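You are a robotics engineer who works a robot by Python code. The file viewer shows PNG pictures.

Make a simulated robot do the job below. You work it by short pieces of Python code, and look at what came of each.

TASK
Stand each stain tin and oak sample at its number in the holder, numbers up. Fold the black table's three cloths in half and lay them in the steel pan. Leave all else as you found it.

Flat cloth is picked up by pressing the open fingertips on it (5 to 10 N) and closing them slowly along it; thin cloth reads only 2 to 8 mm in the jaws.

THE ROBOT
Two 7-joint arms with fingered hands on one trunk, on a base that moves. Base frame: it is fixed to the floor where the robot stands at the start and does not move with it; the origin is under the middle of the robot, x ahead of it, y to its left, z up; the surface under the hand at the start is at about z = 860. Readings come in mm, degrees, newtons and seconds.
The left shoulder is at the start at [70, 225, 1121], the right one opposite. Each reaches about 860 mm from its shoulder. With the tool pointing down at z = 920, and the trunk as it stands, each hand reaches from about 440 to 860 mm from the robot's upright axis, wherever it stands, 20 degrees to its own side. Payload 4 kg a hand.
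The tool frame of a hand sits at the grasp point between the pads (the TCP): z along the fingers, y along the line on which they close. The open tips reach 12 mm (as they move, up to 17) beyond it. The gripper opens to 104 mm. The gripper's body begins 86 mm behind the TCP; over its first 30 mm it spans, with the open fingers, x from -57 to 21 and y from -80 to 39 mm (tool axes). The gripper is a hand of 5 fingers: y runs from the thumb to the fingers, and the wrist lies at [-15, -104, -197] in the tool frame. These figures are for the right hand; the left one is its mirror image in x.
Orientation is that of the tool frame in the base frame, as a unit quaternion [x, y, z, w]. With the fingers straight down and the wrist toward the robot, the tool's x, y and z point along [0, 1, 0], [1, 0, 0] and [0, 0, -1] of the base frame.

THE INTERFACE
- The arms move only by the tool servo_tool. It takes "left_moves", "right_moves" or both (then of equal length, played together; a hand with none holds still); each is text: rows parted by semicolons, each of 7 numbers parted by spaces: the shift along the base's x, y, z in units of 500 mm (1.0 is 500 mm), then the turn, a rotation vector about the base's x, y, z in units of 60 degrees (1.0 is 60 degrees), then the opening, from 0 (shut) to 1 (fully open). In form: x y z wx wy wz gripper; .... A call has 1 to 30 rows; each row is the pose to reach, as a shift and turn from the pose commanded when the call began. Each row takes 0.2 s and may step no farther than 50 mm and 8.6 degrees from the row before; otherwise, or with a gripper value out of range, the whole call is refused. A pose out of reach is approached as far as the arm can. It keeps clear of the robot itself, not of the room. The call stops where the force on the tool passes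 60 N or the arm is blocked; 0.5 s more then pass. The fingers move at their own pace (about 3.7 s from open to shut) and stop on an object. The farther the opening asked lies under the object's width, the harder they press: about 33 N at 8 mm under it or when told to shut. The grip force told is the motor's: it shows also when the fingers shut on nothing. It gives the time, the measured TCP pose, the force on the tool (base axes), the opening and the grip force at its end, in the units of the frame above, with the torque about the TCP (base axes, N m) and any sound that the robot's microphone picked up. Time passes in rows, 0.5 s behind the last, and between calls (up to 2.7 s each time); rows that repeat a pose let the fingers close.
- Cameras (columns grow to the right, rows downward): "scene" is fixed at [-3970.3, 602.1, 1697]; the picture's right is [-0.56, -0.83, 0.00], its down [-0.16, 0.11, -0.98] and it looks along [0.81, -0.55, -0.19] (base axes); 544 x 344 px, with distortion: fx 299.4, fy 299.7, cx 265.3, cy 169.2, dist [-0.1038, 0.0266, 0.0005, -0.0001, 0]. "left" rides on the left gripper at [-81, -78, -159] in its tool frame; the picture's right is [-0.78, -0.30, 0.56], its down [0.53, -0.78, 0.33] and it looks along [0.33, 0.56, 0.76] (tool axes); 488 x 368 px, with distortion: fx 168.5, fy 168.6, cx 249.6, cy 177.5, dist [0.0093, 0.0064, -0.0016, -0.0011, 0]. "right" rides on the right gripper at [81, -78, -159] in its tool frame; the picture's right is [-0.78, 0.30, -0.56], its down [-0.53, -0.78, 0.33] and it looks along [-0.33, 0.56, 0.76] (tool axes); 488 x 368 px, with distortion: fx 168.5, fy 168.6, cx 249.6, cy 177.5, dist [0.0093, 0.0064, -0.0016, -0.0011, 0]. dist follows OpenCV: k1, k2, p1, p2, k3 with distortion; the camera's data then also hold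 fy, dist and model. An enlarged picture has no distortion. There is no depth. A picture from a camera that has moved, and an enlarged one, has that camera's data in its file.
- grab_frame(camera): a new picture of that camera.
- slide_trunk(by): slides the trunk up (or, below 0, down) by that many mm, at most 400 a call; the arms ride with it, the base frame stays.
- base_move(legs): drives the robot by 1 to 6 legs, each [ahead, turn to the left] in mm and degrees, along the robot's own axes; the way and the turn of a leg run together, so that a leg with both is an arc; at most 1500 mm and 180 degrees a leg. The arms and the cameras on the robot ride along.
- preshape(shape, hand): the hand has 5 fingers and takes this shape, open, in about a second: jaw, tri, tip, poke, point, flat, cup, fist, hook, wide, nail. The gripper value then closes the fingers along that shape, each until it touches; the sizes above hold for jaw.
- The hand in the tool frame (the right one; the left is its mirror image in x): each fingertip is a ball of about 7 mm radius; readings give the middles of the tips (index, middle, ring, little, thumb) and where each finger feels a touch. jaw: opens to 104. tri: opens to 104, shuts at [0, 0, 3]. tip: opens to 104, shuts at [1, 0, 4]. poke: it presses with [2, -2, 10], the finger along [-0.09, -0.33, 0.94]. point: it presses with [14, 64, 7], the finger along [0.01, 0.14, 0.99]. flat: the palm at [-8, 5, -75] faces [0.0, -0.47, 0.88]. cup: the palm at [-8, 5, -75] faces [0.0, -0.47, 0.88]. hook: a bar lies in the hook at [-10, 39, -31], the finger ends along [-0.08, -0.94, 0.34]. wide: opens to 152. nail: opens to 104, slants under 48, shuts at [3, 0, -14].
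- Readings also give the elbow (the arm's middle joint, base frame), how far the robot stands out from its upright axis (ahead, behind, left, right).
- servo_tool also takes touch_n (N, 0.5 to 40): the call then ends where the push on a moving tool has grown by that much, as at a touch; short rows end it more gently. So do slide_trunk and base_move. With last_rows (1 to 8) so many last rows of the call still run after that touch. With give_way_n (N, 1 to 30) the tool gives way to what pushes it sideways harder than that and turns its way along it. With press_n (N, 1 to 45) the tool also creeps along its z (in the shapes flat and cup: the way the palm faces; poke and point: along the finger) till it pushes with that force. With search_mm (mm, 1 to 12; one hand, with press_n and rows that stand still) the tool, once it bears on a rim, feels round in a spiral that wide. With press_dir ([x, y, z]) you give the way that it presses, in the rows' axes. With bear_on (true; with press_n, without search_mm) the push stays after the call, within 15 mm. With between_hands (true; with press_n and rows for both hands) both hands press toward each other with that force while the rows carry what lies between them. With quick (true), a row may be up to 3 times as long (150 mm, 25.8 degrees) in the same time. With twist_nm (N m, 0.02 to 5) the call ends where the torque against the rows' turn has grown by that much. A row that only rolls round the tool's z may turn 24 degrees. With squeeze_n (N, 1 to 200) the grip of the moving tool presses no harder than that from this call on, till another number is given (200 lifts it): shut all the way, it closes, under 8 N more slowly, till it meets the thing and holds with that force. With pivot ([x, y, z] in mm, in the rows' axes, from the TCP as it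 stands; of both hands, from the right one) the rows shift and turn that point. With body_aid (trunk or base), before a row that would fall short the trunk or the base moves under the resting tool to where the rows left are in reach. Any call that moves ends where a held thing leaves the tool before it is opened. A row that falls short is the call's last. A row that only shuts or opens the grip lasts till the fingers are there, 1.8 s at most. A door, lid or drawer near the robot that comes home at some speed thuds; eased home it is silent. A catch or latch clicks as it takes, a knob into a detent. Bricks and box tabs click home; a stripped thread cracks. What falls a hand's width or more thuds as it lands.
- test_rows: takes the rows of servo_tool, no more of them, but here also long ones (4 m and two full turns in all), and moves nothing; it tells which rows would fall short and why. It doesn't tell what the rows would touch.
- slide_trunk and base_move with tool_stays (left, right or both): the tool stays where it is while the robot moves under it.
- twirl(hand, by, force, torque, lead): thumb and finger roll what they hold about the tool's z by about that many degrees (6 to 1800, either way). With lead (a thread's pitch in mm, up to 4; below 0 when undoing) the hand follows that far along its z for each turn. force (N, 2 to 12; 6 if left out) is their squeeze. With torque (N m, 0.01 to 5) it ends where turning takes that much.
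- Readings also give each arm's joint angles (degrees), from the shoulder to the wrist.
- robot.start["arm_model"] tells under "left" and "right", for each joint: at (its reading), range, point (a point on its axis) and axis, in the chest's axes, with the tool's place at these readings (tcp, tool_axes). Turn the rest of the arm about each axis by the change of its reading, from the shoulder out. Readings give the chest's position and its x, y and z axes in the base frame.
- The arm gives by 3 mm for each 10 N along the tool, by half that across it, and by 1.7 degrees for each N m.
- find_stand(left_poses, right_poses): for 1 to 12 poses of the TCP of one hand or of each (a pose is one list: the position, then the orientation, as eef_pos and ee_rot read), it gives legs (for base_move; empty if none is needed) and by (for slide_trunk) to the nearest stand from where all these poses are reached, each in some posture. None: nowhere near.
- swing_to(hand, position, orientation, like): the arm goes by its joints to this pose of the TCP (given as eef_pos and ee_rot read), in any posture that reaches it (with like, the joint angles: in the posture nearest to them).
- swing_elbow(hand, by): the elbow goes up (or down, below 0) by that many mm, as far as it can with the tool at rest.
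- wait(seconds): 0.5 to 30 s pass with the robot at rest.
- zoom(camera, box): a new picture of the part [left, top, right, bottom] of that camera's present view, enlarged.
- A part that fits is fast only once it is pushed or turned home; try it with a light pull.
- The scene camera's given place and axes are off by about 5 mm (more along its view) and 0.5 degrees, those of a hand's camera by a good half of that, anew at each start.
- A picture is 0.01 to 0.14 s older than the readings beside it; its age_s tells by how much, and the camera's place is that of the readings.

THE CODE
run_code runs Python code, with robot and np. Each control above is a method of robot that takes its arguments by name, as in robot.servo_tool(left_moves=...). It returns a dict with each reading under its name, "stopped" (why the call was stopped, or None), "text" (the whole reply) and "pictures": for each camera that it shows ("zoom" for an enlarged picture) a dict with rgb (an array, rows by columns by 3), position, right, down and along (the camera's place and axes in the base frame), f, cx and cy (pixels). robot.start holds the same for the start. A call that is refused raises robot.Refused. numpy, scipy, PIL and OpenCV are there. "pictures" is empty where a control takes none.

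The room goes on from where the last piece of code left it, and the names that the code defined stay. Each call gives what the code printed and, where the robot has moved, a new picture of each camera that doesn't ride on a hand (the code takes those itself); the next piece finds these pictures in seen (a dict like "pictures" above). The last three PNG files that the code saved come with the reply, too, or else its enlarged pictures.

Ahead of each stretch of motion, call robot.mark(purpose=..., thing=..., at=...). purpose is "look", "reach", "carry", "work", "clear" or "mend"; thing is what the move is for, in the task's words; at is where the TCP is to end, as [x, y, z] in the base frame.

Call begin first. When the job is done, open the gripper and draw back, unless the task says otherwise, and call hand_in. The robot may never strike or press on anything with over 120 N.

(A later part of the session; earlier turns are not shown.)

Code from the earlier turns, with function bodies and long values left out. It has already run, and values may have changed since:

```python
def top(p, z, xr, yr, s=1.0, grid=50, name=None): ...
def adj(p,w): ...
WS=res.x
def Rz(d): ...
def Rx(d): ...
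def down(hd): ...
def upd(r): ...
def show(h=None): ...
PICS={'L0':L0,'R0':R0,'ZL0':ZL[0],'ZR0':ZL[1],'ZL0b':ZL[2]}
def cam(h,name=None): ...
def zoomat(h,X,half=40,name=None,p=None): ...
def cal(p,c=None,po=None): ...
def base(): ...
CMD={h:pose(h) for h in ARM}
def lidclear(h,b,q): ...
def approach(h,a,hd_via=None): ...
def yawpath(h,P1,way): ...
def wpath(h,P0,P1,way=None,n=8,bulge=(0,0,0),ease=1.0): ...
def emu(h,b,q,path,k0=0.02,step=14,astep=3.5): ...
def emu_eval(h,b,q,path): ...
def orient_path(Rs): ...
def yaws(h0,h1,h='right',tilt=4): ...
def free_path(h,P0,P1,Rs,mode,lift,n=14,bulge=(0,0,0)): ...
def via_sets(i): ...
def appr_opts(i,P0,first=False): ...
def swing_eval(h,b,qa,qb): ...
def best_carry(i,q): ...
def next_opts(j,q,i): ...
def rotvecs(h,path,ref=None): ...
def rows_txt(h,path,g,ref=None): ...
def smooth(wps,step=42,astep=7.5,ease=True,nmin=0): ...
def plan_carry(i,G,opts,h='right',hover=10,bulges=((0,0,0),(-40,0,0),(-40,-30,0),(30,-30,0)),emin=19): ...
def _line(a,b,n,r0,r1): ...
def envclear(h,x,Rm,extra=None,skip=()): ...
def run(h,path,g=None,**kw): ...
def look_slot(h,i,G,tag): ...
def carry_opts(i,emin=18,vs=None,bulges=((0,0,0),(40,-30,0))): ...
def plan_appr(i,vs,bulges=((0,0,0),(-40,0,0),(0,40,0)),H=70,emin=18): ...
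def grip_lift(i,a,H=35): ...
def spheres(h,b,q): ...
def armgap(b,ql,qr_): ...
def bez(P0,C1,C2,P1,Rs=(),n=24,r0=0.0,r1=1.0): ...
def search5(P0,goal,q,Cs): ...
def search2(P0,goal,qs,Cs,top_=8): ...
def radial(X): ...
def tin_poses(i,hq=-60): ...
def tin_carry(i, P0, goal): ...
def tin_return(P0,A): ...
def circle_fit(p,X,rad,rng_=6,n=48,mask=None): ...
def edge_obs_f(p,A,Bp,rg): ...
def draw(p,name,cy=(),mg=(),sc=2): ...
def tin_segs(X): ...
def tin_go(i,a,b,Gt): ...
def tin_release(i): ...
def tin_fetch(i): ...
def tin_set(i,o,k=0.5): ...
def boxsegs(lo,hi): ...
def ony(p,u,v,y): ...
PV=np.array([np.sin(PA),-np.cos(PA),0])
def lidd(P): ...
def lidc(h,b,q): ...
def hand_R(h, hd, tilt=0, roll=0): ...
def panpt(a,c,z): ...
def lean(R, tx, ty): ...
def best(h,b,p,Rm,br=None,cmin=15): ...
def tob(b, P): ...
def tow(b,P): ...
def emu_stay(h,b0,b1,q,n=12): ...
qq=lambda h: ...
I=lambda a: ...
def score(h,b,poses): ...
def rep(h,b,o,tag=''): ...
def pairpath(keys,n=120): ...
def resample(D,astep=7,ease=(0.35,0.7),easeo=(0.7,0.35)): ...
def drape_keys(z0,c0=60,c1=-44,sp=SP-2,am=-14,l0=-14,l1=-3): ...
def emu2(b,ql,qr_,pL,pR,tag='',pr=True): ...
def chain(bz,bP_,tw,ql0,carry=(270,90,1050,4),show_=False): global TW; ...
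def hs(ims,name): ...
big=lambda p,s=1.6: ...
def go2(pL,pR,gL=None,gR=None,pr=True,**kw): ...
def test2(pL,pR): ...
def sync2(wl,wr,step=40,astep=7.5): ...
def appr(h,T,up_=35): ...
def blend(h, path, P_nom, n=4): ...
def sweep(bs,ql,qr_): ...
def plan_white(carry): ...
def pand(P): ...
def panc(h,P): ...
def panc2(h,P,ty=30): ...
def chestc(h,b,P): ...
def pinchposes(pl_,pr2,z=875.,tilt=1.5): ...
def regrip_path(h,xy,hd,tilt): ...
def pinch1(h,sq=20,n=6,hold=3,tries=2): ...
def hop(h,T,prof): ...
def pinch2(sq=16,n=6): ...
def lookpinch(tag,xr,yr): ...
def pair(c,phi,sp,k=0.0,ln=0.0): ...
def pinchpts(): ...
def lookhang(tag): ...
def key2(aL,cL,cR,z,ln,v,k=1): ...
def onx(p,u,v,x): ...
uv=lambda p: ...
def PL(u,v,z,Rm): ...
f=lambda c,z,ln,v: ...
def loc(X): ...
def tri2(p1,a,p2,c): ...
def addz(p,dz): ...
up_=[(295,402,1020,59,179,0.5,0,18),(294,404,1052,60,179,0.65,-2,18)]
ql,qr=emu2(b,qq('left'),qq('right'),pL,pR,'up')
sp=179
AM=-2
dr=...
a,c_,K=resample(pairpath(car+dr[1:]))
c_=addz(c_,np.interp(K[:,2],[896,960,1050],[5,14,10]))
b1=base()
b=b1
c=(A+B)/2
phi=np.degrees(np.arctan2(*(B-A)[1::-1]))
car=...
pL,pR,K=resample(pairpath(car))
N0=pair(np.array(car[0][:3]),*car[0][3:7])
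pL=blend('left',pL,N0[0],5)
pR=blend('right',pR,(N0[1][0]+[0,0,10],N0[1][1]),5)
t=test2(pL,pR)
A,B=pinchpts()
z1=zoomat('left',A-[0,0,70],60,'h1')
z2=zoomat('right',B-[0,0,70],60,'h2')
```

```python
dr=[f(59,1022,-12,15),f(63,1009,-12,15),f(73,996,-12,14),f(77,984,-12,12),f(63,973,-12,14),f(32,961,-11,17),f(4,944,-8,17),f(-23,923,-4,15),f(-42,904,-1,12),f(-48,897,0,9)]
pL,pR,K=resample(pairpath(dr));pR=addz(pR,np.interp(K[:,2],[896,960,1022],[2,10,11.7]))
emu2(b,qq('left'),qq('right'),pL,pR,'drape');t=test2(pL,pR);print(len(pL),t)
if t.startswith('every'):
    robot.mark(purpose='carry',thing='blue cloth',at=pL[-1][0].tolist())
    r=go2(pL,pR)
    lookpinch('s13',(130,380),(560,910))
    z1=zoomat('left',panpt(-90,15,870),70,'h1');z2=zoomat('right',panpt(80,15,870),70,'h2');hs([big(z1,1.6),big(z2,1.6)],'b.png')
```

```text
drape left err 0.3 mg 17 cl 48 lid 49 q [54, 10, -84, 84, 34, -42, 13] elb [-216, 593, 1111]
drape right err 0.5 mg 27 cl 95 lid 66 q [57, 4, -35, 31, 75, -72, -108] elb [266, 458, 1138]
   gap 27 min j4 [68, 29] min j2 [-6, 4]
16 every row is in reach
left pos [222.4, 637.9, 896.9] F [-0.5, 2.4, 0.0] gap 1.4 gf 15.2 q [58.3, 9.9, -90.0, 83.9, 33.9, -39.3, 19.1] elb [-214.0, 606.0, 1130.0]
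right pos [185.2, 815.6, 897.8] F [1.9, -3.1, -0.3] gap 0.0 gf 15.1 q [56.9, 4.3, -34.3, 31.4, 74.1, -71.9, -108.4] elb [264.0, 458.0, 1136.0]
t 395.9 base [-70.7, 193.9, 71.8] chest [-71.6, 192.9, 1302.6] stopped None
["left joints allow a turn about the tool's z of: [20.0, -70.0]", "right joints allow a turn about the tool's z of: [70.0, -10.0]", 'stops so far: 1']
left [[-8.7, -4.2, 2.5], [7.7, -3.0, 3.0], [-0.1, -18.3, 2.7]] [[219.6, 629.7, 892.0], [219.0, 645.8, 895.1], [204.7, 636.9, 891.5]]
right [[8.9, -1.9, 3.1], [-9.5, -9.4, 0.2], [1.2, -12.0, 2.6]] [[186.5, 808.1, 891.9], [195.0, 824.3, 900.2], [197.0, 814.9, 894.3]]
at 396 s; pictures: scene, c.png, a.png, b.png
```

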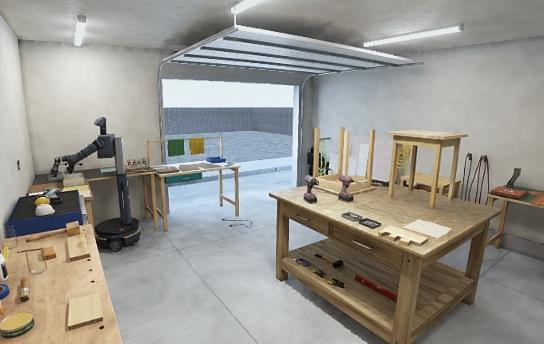

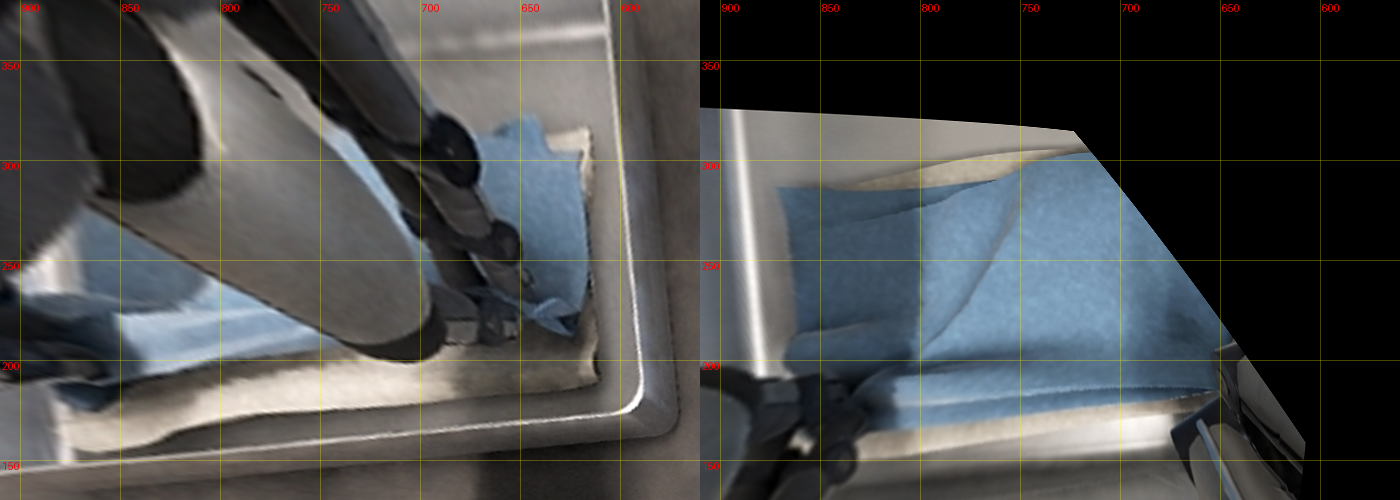

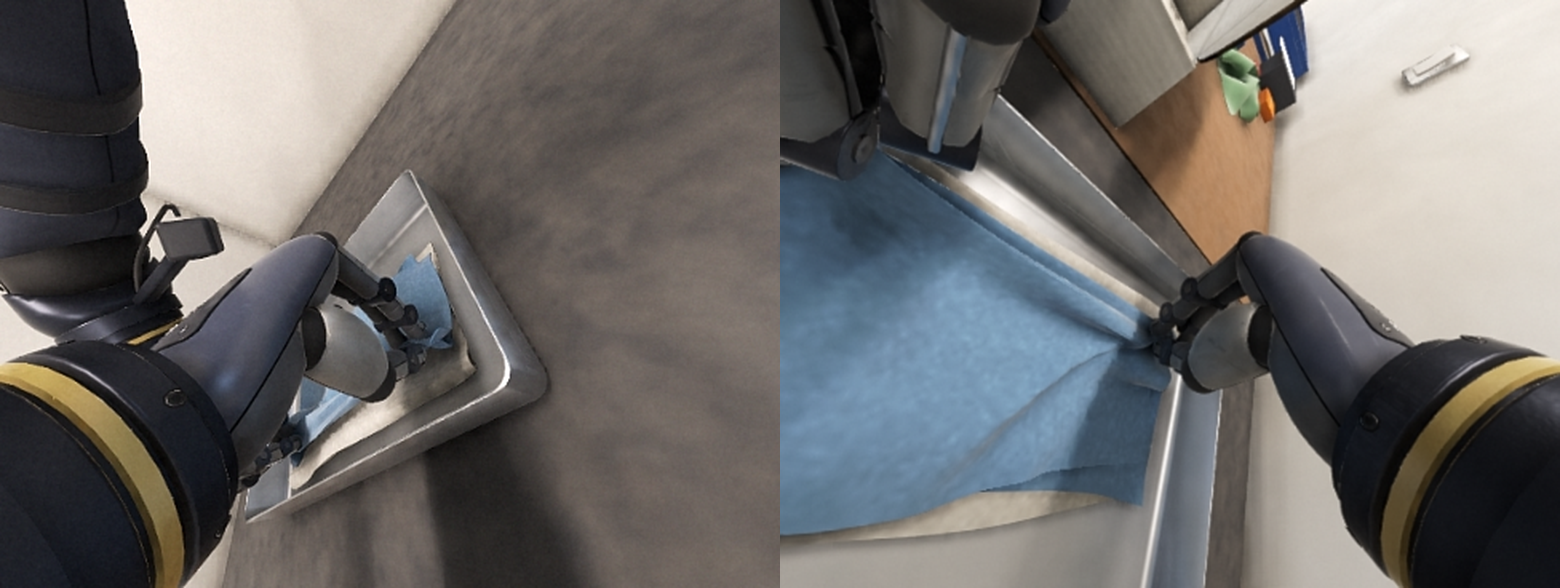

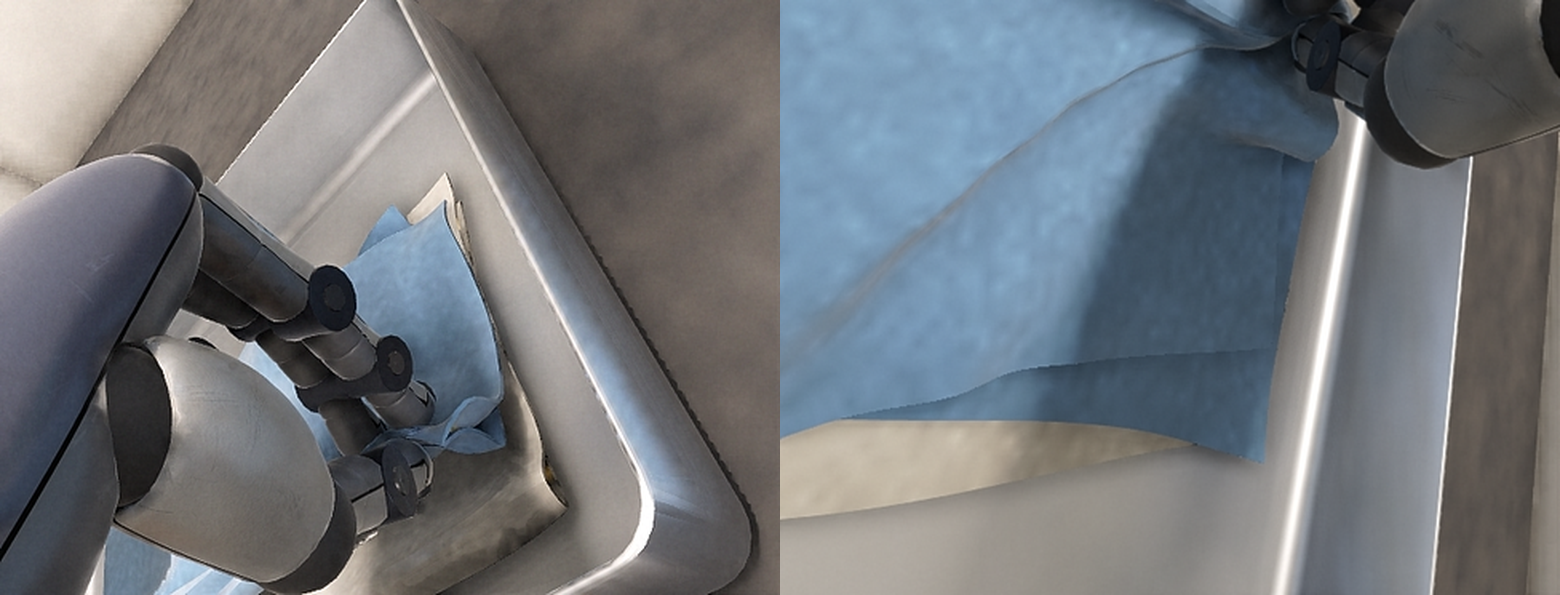

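```python
b=base()
GC=np.array([475.,154,0]);gphi=-1.3;gsp=190
def gposes(z,off=11,tilt=1.75,sp_=None):
    s=gsp if sp_ is None else sp_
    u=np.array([np.cos(np.radians(gphi)),np.sin(np.radians(gphi)),0]);out=[]
    for sg,hd in((-1,gphi-90),(1,gphi+90)):
        d=np.array([np.cos(np.radians(hd)),np.sin(np.radians(hd)),0]);out.append((GC+u*sg*s/2+d*off+[0,0,z],down(hd)@Rx(-tilt)))
    return out
L0,R0=CMD['left'],CMD['right']
zs=(0,1,3,8,18,36,62)
rl=[(L0[0]+[0,0,z],L0[1]) for z in zs];rr=[(R0[0]+[0,0,z],R0[1]) for z in zs]
ql,qr=emu2(b,qq('left'),qq('right'),rl,rr,'rel')
for bh in(10,15,22):
    b1=(b[0],b[1],bh,b[3]);GL,GRr=gposes(1000)
    HL,HR=tow(b,tob(b1,GL)),tow(b,tob(b1,GRr))
    sv=dict(CMD);CMD['left'],CMD['right']=rl[-1],rr[-1];a,c_=sync2([HL],[HR],38,7);CMD.update(sv)
    q1,q2=emu2(b,ql,qr,a,c_,'hover %d'%bh);print(len(a),sweep([b,b1],q1,q2))
    GL2,GR2=gposes(873);emu2(b1,q1,q2,smooth([GL,GL2],30),smooth([GRr,GR2],30),'down')
```

```text
rel left err 0.3 mg 33 cl 27 lid 29 q [64, 11, -88, 91, 39, -46, 20] elb [-217, 623, 1161]
rel right err 0.3 mg 27 cl 95 lid 65 q [58, 8, -35, 44, 74, -78, -98] elb [285, 452, 1141]
   gap 27 min j4 [84, 31] min j2 [10, 4]
hover 10 left err 0.9 mg 35 cl 7 lid 9 q [74, 13, -88, 89, 93, -53, -31] elb [-218, 643, 1211]
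hover 10 right err 0.3 mg 29 cl 104 lid 65 q [52, 21, -31, 65, 71, -86, -58] elb [344, 403, 1125]
   gap 32 min j4 [89, 47] min j2 [12, 9]
7 [-13.  97.  45.]
down left err 0.2 mg 32 cl 108 lid 175 q [62, 9, -93, 77, 90, -45, -43] elb [237, 509, 1146]
down right err 0.3 mg 31 cl 64 lid 561 q [47, 16, -32, 49, 70, -74, -73] elb [292, -53, 1096]
   gap 82 min j4 [77, 49] min j2 [9, 16]
hover 15 left err 0.8 mg 29 cl 12 lid 14 q [73, 6, -88, 84, 94, -55, -35] elb [-180, 634, 1208]
hover 15 right err 0.5 mg 29 cl 105 lid 65 q [48, 27, -27, 72, 73, -86, -55] elb [372, 367, 1116]
   gap 31 min j4 [84, 48] min j2 [6, 10]
8 [  6. 140.  44.]
down left err 0.2 mg 26 cl 95 lid 176 q [61, 3, -93, 71, 92, -48, -48] elb [218, 498, 1143]
down right err 0.3 mg 31 cl 64 lid 561 q [42, 23, -29, 57, 71, -74, -70] elb [295, -65, 1084]
   gap 82 min j4 [71, 57] min j2 [3, 23]
hover 22 left err 1.0 mg 19 cl 18 lid 20 q [73, -4, -88, 76, 97, -58, -41] elb [-129, 614, 1205]
hover 22 right err 0.3 mg 30 cl 106 lid 65 q [40, 37, -21, 79, 75, -85, -52] elb [404, 310, 1110]
   gap 31 min j4 [76, 50] min j2 [-4, 11]
8 [ 35. 204.  44.]
down left err 0.3 mg 16 cl 77 lid 181 q [60, -7, -92, 62, 94, -51, -55] elb [193, 477, 1141]
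down right err 0.3 mg 31 cl 64 lid 556 q [34, 32, -23, 66, 73, -74, -66] elb [301, -79, 1076]
   gap 82 min j4 [62, 66] min j2 [-7, 32]
at 396 s; pictures: none, as the robot has not moved
```

```python
zs=(0,1,3,8,18,34)
rl=[(L0[0]+[0,0,z],L0[1]) for z in zs];rr=[(R0[0]+[0,0,z],R0[1]) for z in zs]
ql,qr=emu2(b,qq('left'),qq('right'),rl,rr,'rel')
for bh,dh,zl in((22,0,960),(22,35,960),(22,50,960),(18,35,960),(18,50,950)):
    b1=(b[0],b[1],bh,b[3]);GL,GRr=gposes(1000);GL=(np.r_[GL[0][:2],zl],Rz(dh)@GL[1])
    HL,HR=tow(b,tob(b1,GL)),tow(b,tob(b1,GRr))
    sv=dict(CMD);CMD['left'],CMD['right']=rl[-1],rr[-1];a,c_=sync2([(rl[-1][0]+[12,-5,22],rl[-1][1]),HL],[(rr[-1][0]+[15,-10,40],rr[-1][1]),HR],38,7);CMD.update(sv)
    q1,q2=emu2(b,ql,qr,a,c_,'hover %s'%((bh,dh,zl),));print(len(a),sweep([b,b1],q1,q2),I(HL[0]),I(HR[0]),min(round(panc2('left',p,20)) for p in a))
    GL2,GR2=gposes(873);sv=dict(CMD);CMD['left'],CMD['right']=GL,GRr;a,c_=sync2([gposes(900)[0],GL2],[GR2],30,7);CMD.update(sv);emu2(b1,q1,q2,a,c_,'down')
```

```text
rel left err 0.2 mg 33 cl 41 lid 36 q [62, 11, -89, 88, 37, -43, 19] elb [-216, 616, 1147]
rel right err 0.3 mg 27 cl 95 lid 65 q [57, 7, -35, 39, 74, -75, -102] elb [277, 453, 1137]
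   gap 27 min j4 [84, 31] min j2 [10, 4]
hover (22, 0, 960) left err 0.9 mg 19 cl 23 lid 25 q [69, -4, -90, 73, 96, -55, -45] elb [-128, 606, 1186]
hover (22, 0, 960) right err 0.3 mg 30 cl 103 lid 65 q [40, 37, -21, 79, 75, -85, -52] elb [404, 310, 1110]
   gap 26 min j4 [73, 44] min j2 [-4, 9]
9 [ 43. 204.  44.] [254, 509, 960] [363, 666, 1000] 40
down left err 0.1 mg 16 cl 75 lid 180 q [60, -7, -93, 62, 95, -51, -55] elb [193, 477, 1142]
down right err 0.3 mg 31 cl 64 lid 556 q [34, 32, -23, 66, 73, -74, -66] elb [301, -79, 1076]
   gap 82 min j4 [62, 66] min j2 [-7, 32]
hover (22, 35, 960) left err 0.2 mg 23 cl 32 lid 34 q [65, 0, -90, 89, 57, -52, 14] elb [-156, 608, 1164]
hover (22, 35, 960) right err 0.3 mg 30 cl 103 lid 65 q [40, 37, -21, 79, 75, -85, -52] elb [404, 310, 1110]
   gap 35 min j4 [88, 44] min j2 [0, 9]
9 [ 35. 204.  44.] [254, 509, 960] [363, 666, 1000] 39
down left err 1.0 mg 16 cl 68 lid 152 q [59, -7, -90, 62, 92, -53, -55] elb [189, 476, 1134]
down right err 0.2 mg 31 cl 64 lid 556 q [34, 32, -23, 66, 73, -74, -66] elb [301, -79, 1076]
   gap 80 min j4 [62, 66] min j2 [-7, 32]
hover (22, 50, 960) left err 0.2 mg 23 cl 33 lid 35 q [60, 0, -87, 93, 40, -61, 33] elb [-155, 595, 1140]
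hover (22, 50, 960) right err 0.3 mg 30 cl 103 lid 65 q [40, 37, -21, 79, 75, -85, -52] elb [404, 310, 1110]
   gap 35 min j4 [88, 44] min j2 [0, 9]
9 [ 49. 204.  44.] [254, 509, 960] [363, 666, 1000] 39
down left err 1.1 mg 16 cl 76 lid 153 q [58, -7, -89, 62, 91, -53, -55] elb [188, 475, 1132]
down right err 0.1 mg 31 cl 64 lid 556 q [34, 32, -23, 66, 73, -74, -66] elb [301, -79, 1076]
   gap 76 min j4 [62, 66] min j2 [-7, 32]
hover (18, 35, 960) left err 0.2 mg 28 cl 31 lid 33 q [65, 5, -89, 93, 54, -53, 17] elb [-182, 616, 1162]
hover (18, 35, 960) right err 0.3 mg 29 cl 103 lid 64 q [45, 31, -25, 75, 74, -86, -54] elb [387, 344, 1112]
   gap 36 min j4 [88, 45] min j2 [5, 9]
8 [ 22. 168.  44.] [232, 531, 960] [329, 695, 1000] 40
down left err 1.0 mg 21 cl 80 lid 152 q [59, -2, -90, 67, 91, -51, -51] elb [204, 489, 1135]
down right err 0.2 mg 30 cl 64 lid 559 q [38, 27, -27, 61, 72, -74, -68] elb [298, -71, 1080]
   gap 80 min j4 [67, 61] min j2 [-2, 27]
hover (18, 50, 950) left err 0.2 mg 27 cl 33 lid 35 q [59, 4, -87, 96, 38, -61, 35] elb [-180, 599, 1133]
hover (18, 50, 950) right err 0.3 mg 29 cl 103 lid 64 q [45, 31, -25, 75, 74, -86, -54] elb [387, 344, 1112]
   gap 36 min j4 [88, 45] min j2 [4, 9]
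8 [ 39. 168.  44.] [232, 531, 950] [329, 695, 1000] 35
down left err 1.1 mg 21 cl 87 lid 152 q [59, -2, -90, 67, 90, -51, -51] elb [203, 488, 1134]
down right err 0.1 mg 30 cl 64 lid 559 q [38, 27, -27, 61, 72, -74, -68] elb [298, -71, 1080]
   gap 76 min j4 [67, 61] min j2 [-2, 27]
at 396 s; pictures: none, as the robot has not moved
```

```python
zs=(0,0,1,3,7,15,28,44,54)
rl=[(L0[0]+[0,0,z]+PV*max(0,z-15)*0.2,L0[1]) for z in zs];rr=[(R0[0]+[0,0,z*1.1]+PV*max(0,z-15)*0.2,R0[1]) for z in zs]
print(test2(rl,rr),min(panc2('left',p,20) for p in rl[4:]),min(panc2('right',p,20) for p in rr[4:]))
robot.mark(purpose='clear',thing='blue cloth',at=rl[-1][0].tolist())
g=[0.27]*len(zs)
r=go2(rl,rr,g,g)
lookpinch('s14',(130,380),(560,910))
z1=zoomat('left',panpt(-70,-10,870),70,'h1');z2=zoomat('right',panpt(60,-10,870),70,'h2');hs([big(z1,1.6),big(z2,1.6)],'b.png')
```

```text
every row is in reach 12.318787839917277 7.739218532169183
left pos [230.1, 638.5, 950.7] F [-1.4, 1.8, 0.8] gap 30.2 gf 0.1 q [62.9, 9.9, -87.6, 88.3, 38.5, -45.2, 18.9] elb [-210.0, 619.0, 1154.0]
right pos [192.5, 816.3, 958.0] F [0.4, -0.8, -1.8] gap 26.7 gf 0.0 q [57.8, 7.9, -33.8, 42.7, 73.4, -77.7, -99.5] elb [284.0, 453.0, 1142.0]
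t 398.9 base [-70.7, 193.9, 71.8] chest [-71.8, 192.9, 1302.6] stopped None
["left joints allow a turn about the tool's z of: [100.0, -80.0]", "right joints allow a turn about the tool's z of: [70.0, -20.0]", 'stops so far: 1']
left [[-8.9, 21.4, 3.5], [8.3, 21.0, 3.5], [0.7, -22.8, 2.7]] [[252.6, 632.3, 948.8], [250.3, 649.0, 952.2], [207.9, 638.0, 944.7]]
right [[9.3, 21.2, 3.8], [-9.4, 21.0, 3.9], [0.5, -22.3, 3.2]] [[170.7, 809.4, 952.6], [171.8, 827.1, 958.6], [214.6, 816.2, 953.6]]
at 399 s; pictures: scene, c.png, a.png, b.png
```

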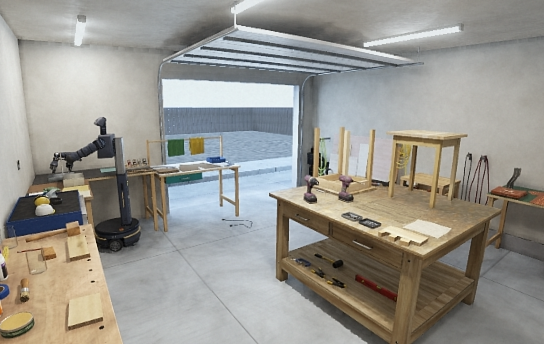

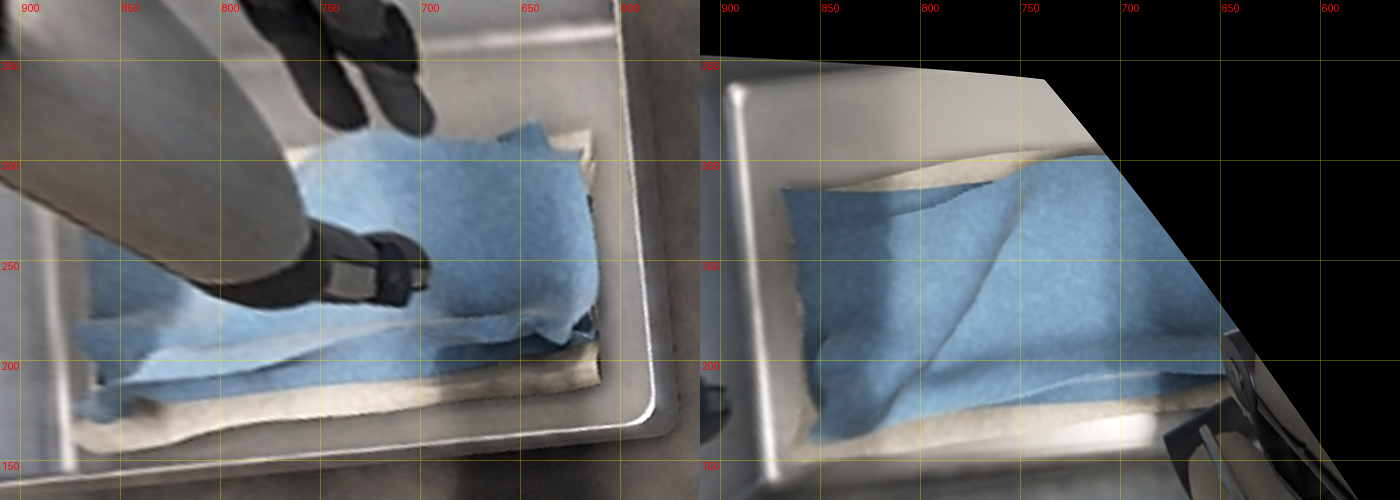

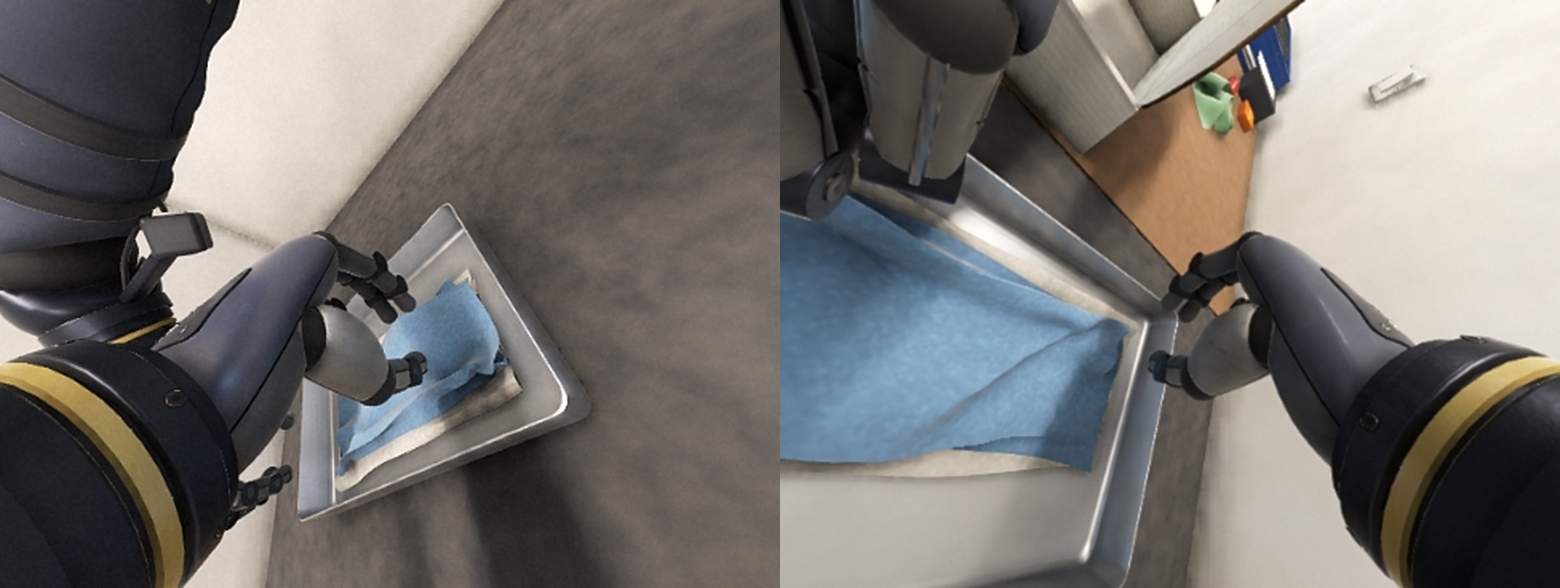

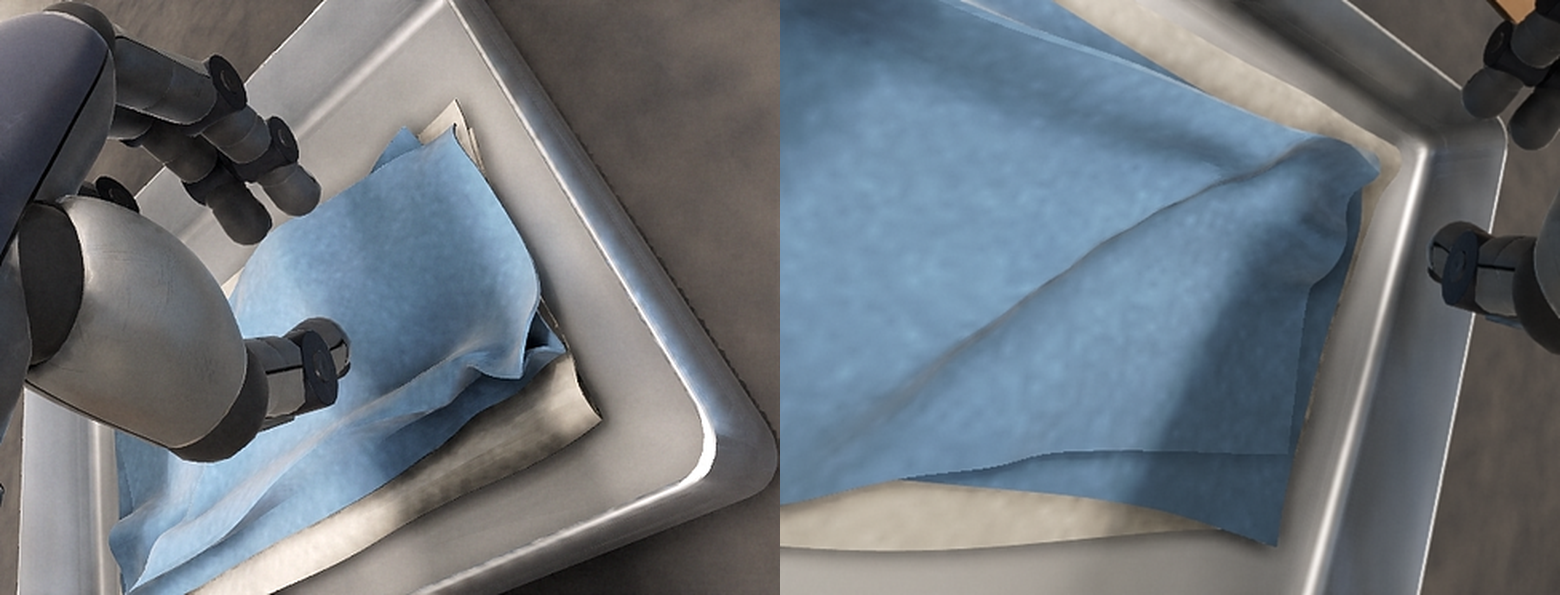

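```python
z=robot.zoom(camera='scene',box=[46,162,82,186])['pictures']['zoom'];za=adj(z,WS)
draw(za,'b.png',[(panpt(-140,-50,zz),panpt(140,-50,zz)) for zz in(895,905)],[])
z1=zoomat('left',panpt(-95,-45,880),32,'h5');z2=zoomat('right',panpt(-20,-45,880),45,'h6');hs([big(z1,1.6),big(z2,1.6)],'a.png')
print(cal(z1)['position'],cal(z2)['position'])
hs([top(cal(PICS['h1']),870,(150,340),(590,800),s=3.5,grid=20),top(cal(PICS['Rs14']),870,(150,340),(590,800),s=3.5,grid=20)],'c.png')
```

```text
[ 140.1  520.7 1074.9] [ 274.4  687.5 1078.3]
at 399 s; pictures: b.png, a.png, c.png
```

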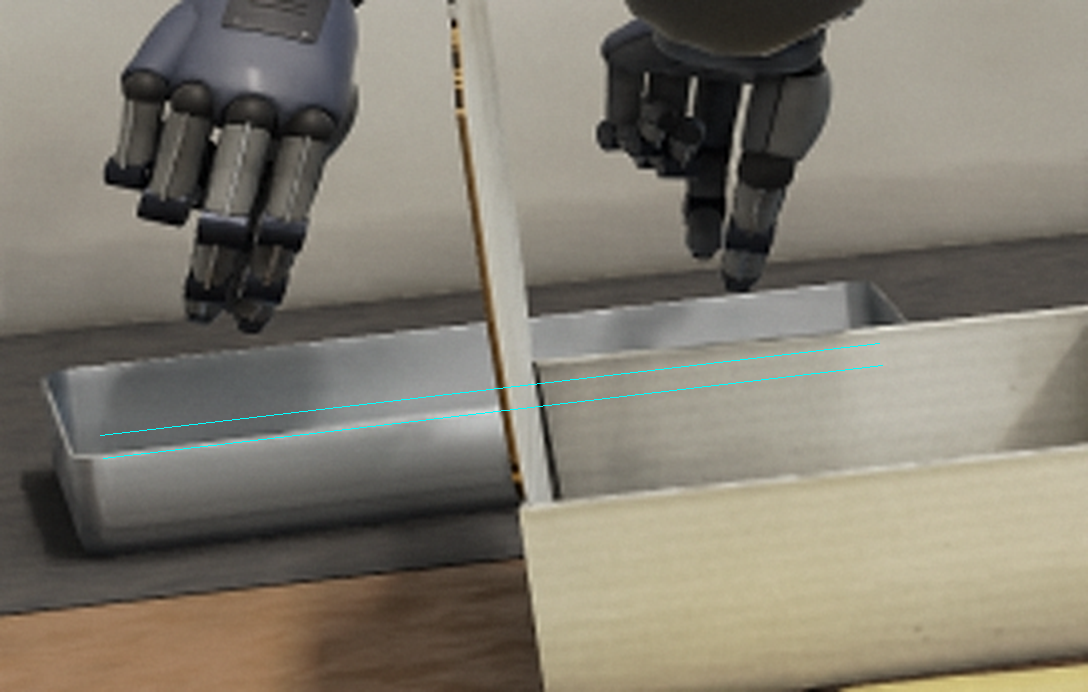

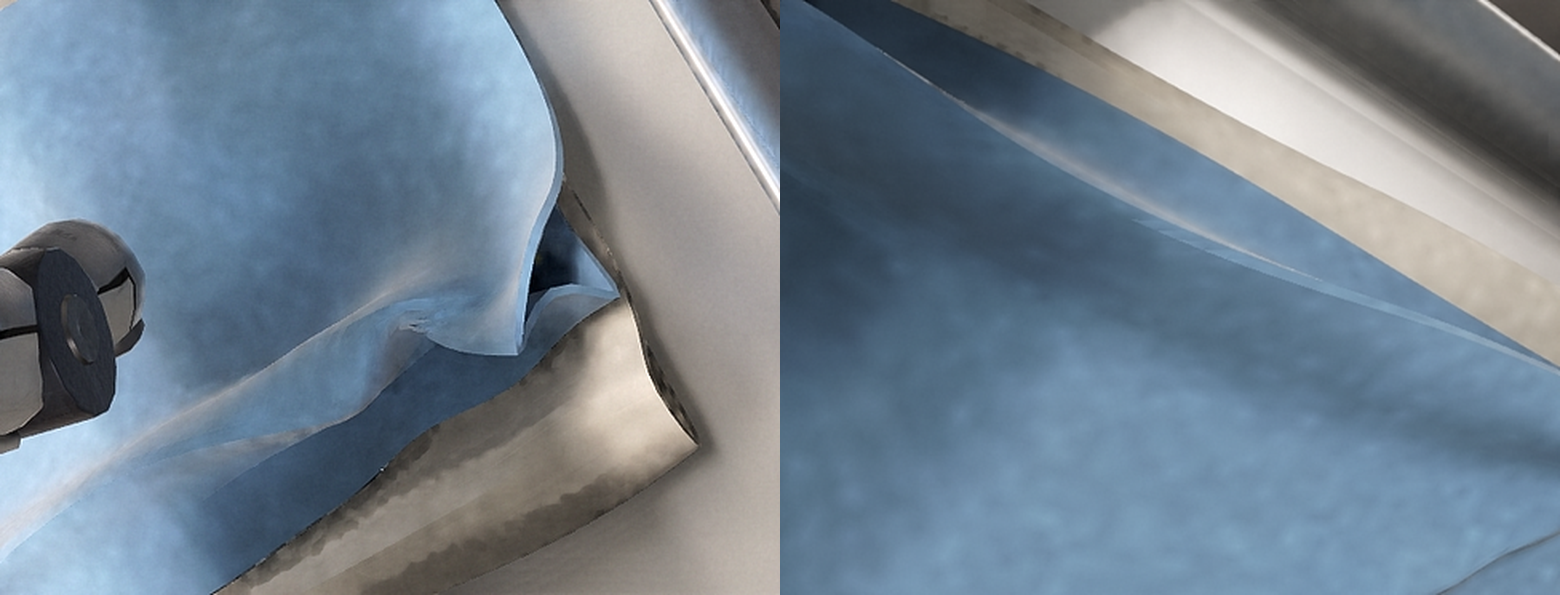

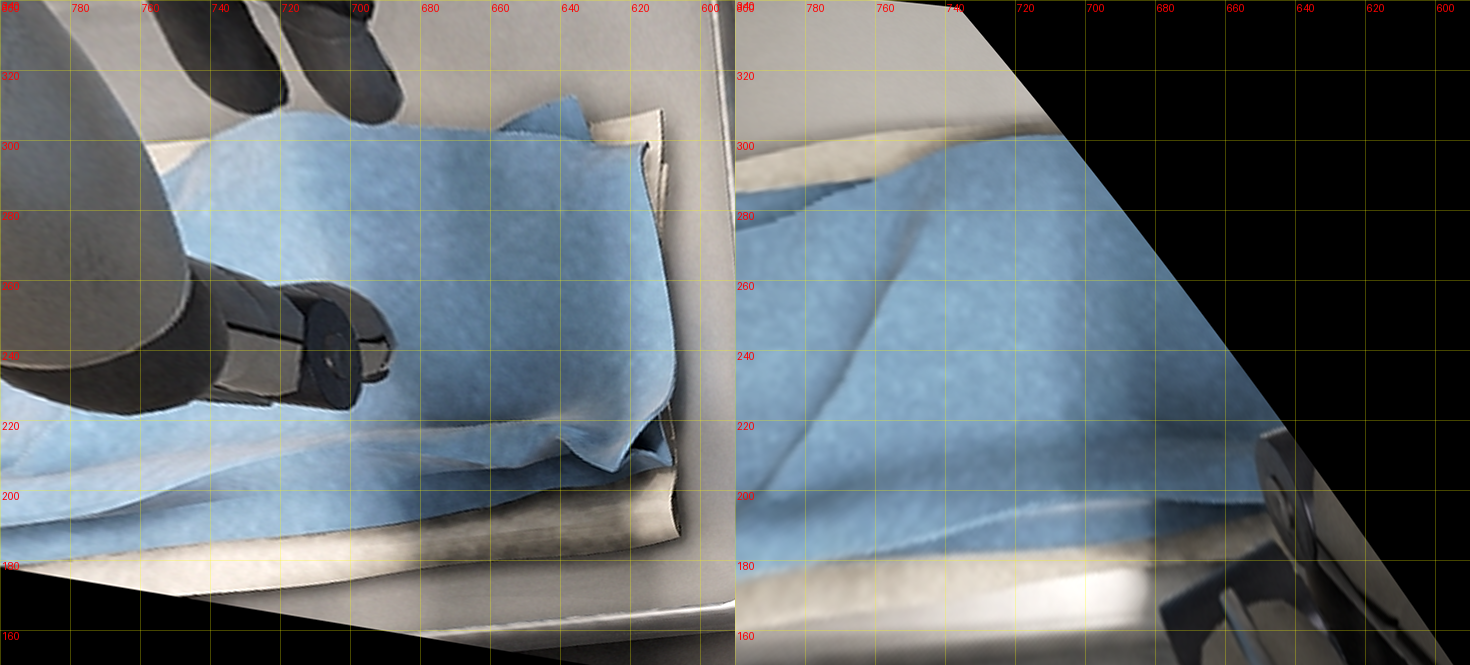

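```python
b=base();b1=(b[0],b[1],20,b[3]);GL,GRr=gposes(1000);GL=(np.r_[GL[0][:2],962],Rz(45)@GL[1])
HL,HR=tow(b,tob(b1,GL)),tow(b,tob(b1,GRr))
a,c_=sync2([HL],[HR],38,7)
q1,q2=emu2(b,qq('left'),qq('right'),a,c_,'hover');t=test2(a,c_);print(len(a),sweep([b,b1],q1,q2),t)
if t.startswith('every'):
    robot.mark(purpose='reach',thing='green cloth',at=gposes(873)[0][0].tolist())
    r=go2(a,c_,0.48,0.48)
    print(sweep([base(),b1],qq('left'),qq('right')))
    pl=cam('left','Lp');pr_=cam('right','Rp');hs([big(pl),big(pr_)],'a.png')
    z1=zoomat('left',panpt(0,-10,870),70,'p1');z2=zoomat('right',panpt(0,-10,870),80,'p2')
    hs([top(cal(z1),870,(130,380),(560,910),s=2),top(cal(z2),870,(130,380),(560,910),s=2)],'c.png')
```

```text
hover left err 0.3 mg 25 cl 32 lid 34 q [62, 2, -87, 94, 44, -58, 28] elb [-168, 603, 1146]
hover right err 0.3 mg 29 cl 107 lid 70 q [42, 34, -23, 77, 74, -86, -53] elb [394, 328, 1109]
   gap 39 min j4 [89, 49] min j2 [2, 11]
7 [ 38. 186.  44.] every row is in reach
left pos [242.5, 520.3, 959.9] F [-1.7, 0.4, 1.3] gap 49.1 gf 0.0 q [60.5, 2.3, -86.3, 94.3, 43.4, -58.9, 28.1] elb [-170.0, 601.0, 1141.0]
right pos [344.5, 681.4, 998.5] F [1.7, -1.1, -1.2] gap 47.5 gf 0.0 q [42.6, 34.4, -23.8, 77.4, 74.8, -85.0, -52.7] elb [396.0, 327.0, 1111.0]
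t 400.9 base [-70.7, 193.9, 71.8] chest [-72.0, 193.2, 1302.5] stopped None
["left joints allow a turn about the tool's z of: [90.0, -70.0]", "right joints allow a turn about the tool's z of: [130.0, -120.0]", 'stops so far: 1']
[ 40. 185.  46.]
at 401 s; pictures: scene, a.png, c.png
```

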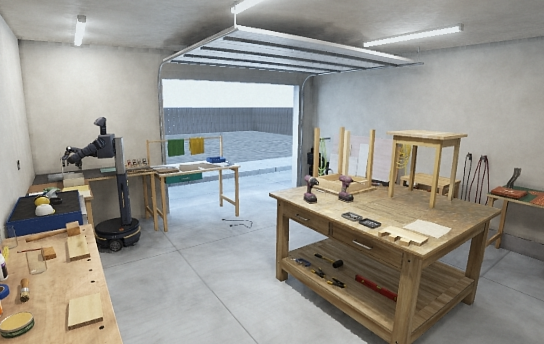

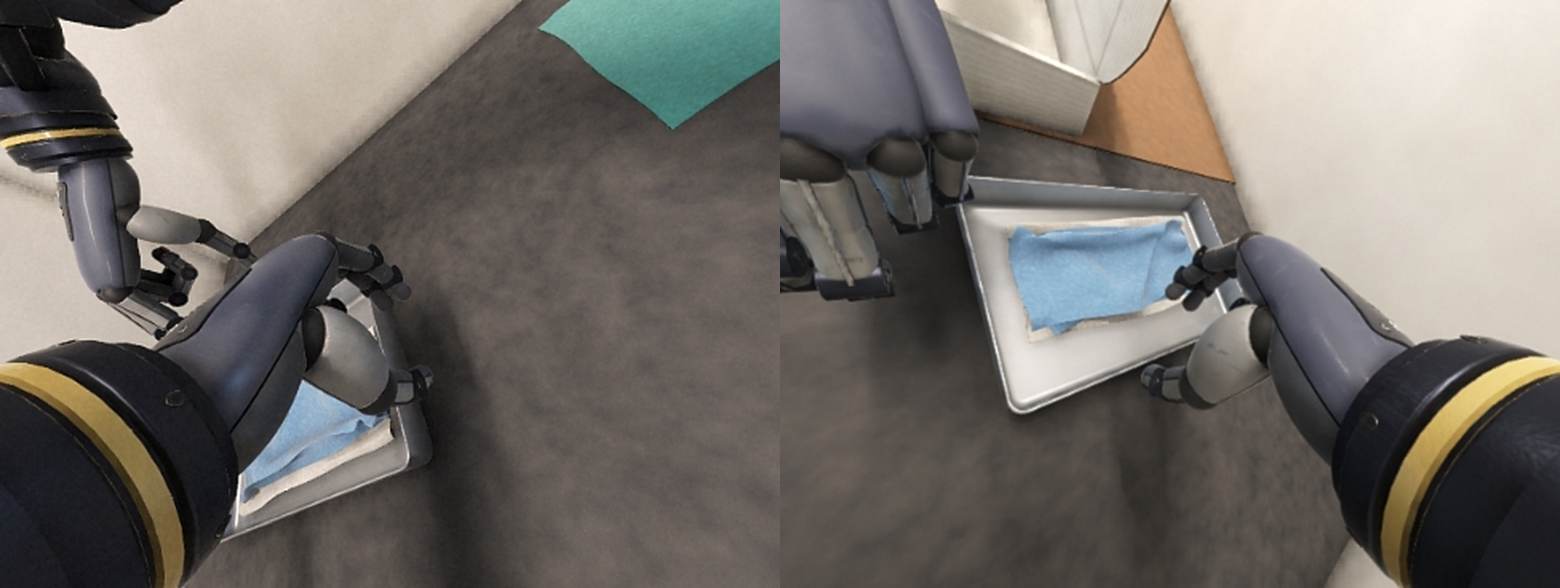

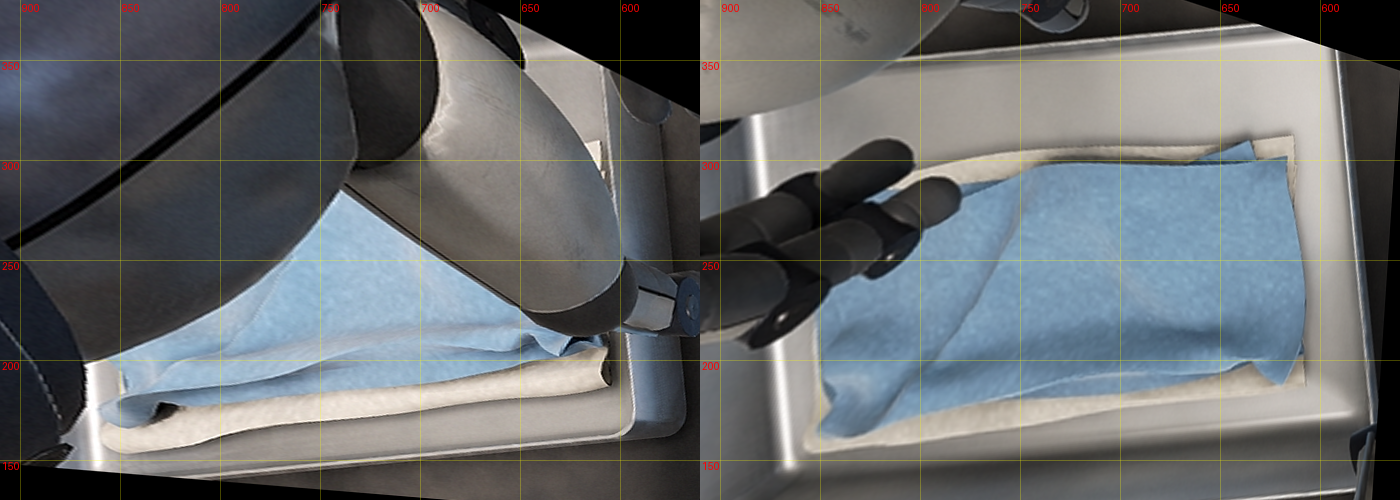

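```python
b=base();r=upd(robot.base_move(legs=[[0,20-b[2]]]));b1=base();show()
for h in('left','right'): CMD[h]=tow(b1,tob(b,CMD[h]))
b=b1;print(CMD['left'][0],CMD['right'][0])
pl=cam('left','Lg');pr_=cam('right','Rg');hs([big(pl),big(pr_)],'a.png')
hs([top(cal(pl),861.5,(320,640),(0,310),s=2.4,grid=20),top(cal(pr_),861.5,(320,640),(0,310),s=2.4,grid=20)],'c.png')
```

```text
left pos [380.8, 152.7, 960.2] F [-0.7, 2.1, 1.6] gap 49.1 gf 0.1 q [60.5, 2.3, -86.2, 94.2, 43.5, -58.9, 28.0] elb [185.0, 524.0, 1141.0]
right pos [569.7, 173.8, 997.7] F [0.5, -1.5, -1.4] gap 47.5 gf 0.0 q [42.5, 34.4, -23.8, 77.4, 74.8, -84.9, -52.8] elb [325.0, -89.0, 1111.0]
t 403.8 base [-71.5, 192.9, 20.9] chest [-71.6, 193.5, 1302.5] stopped None
[380.5 152.2 962. ] [ 570.7  172.8 1000. ]
at 404 s; pictures: scene, a.png, c.png
```

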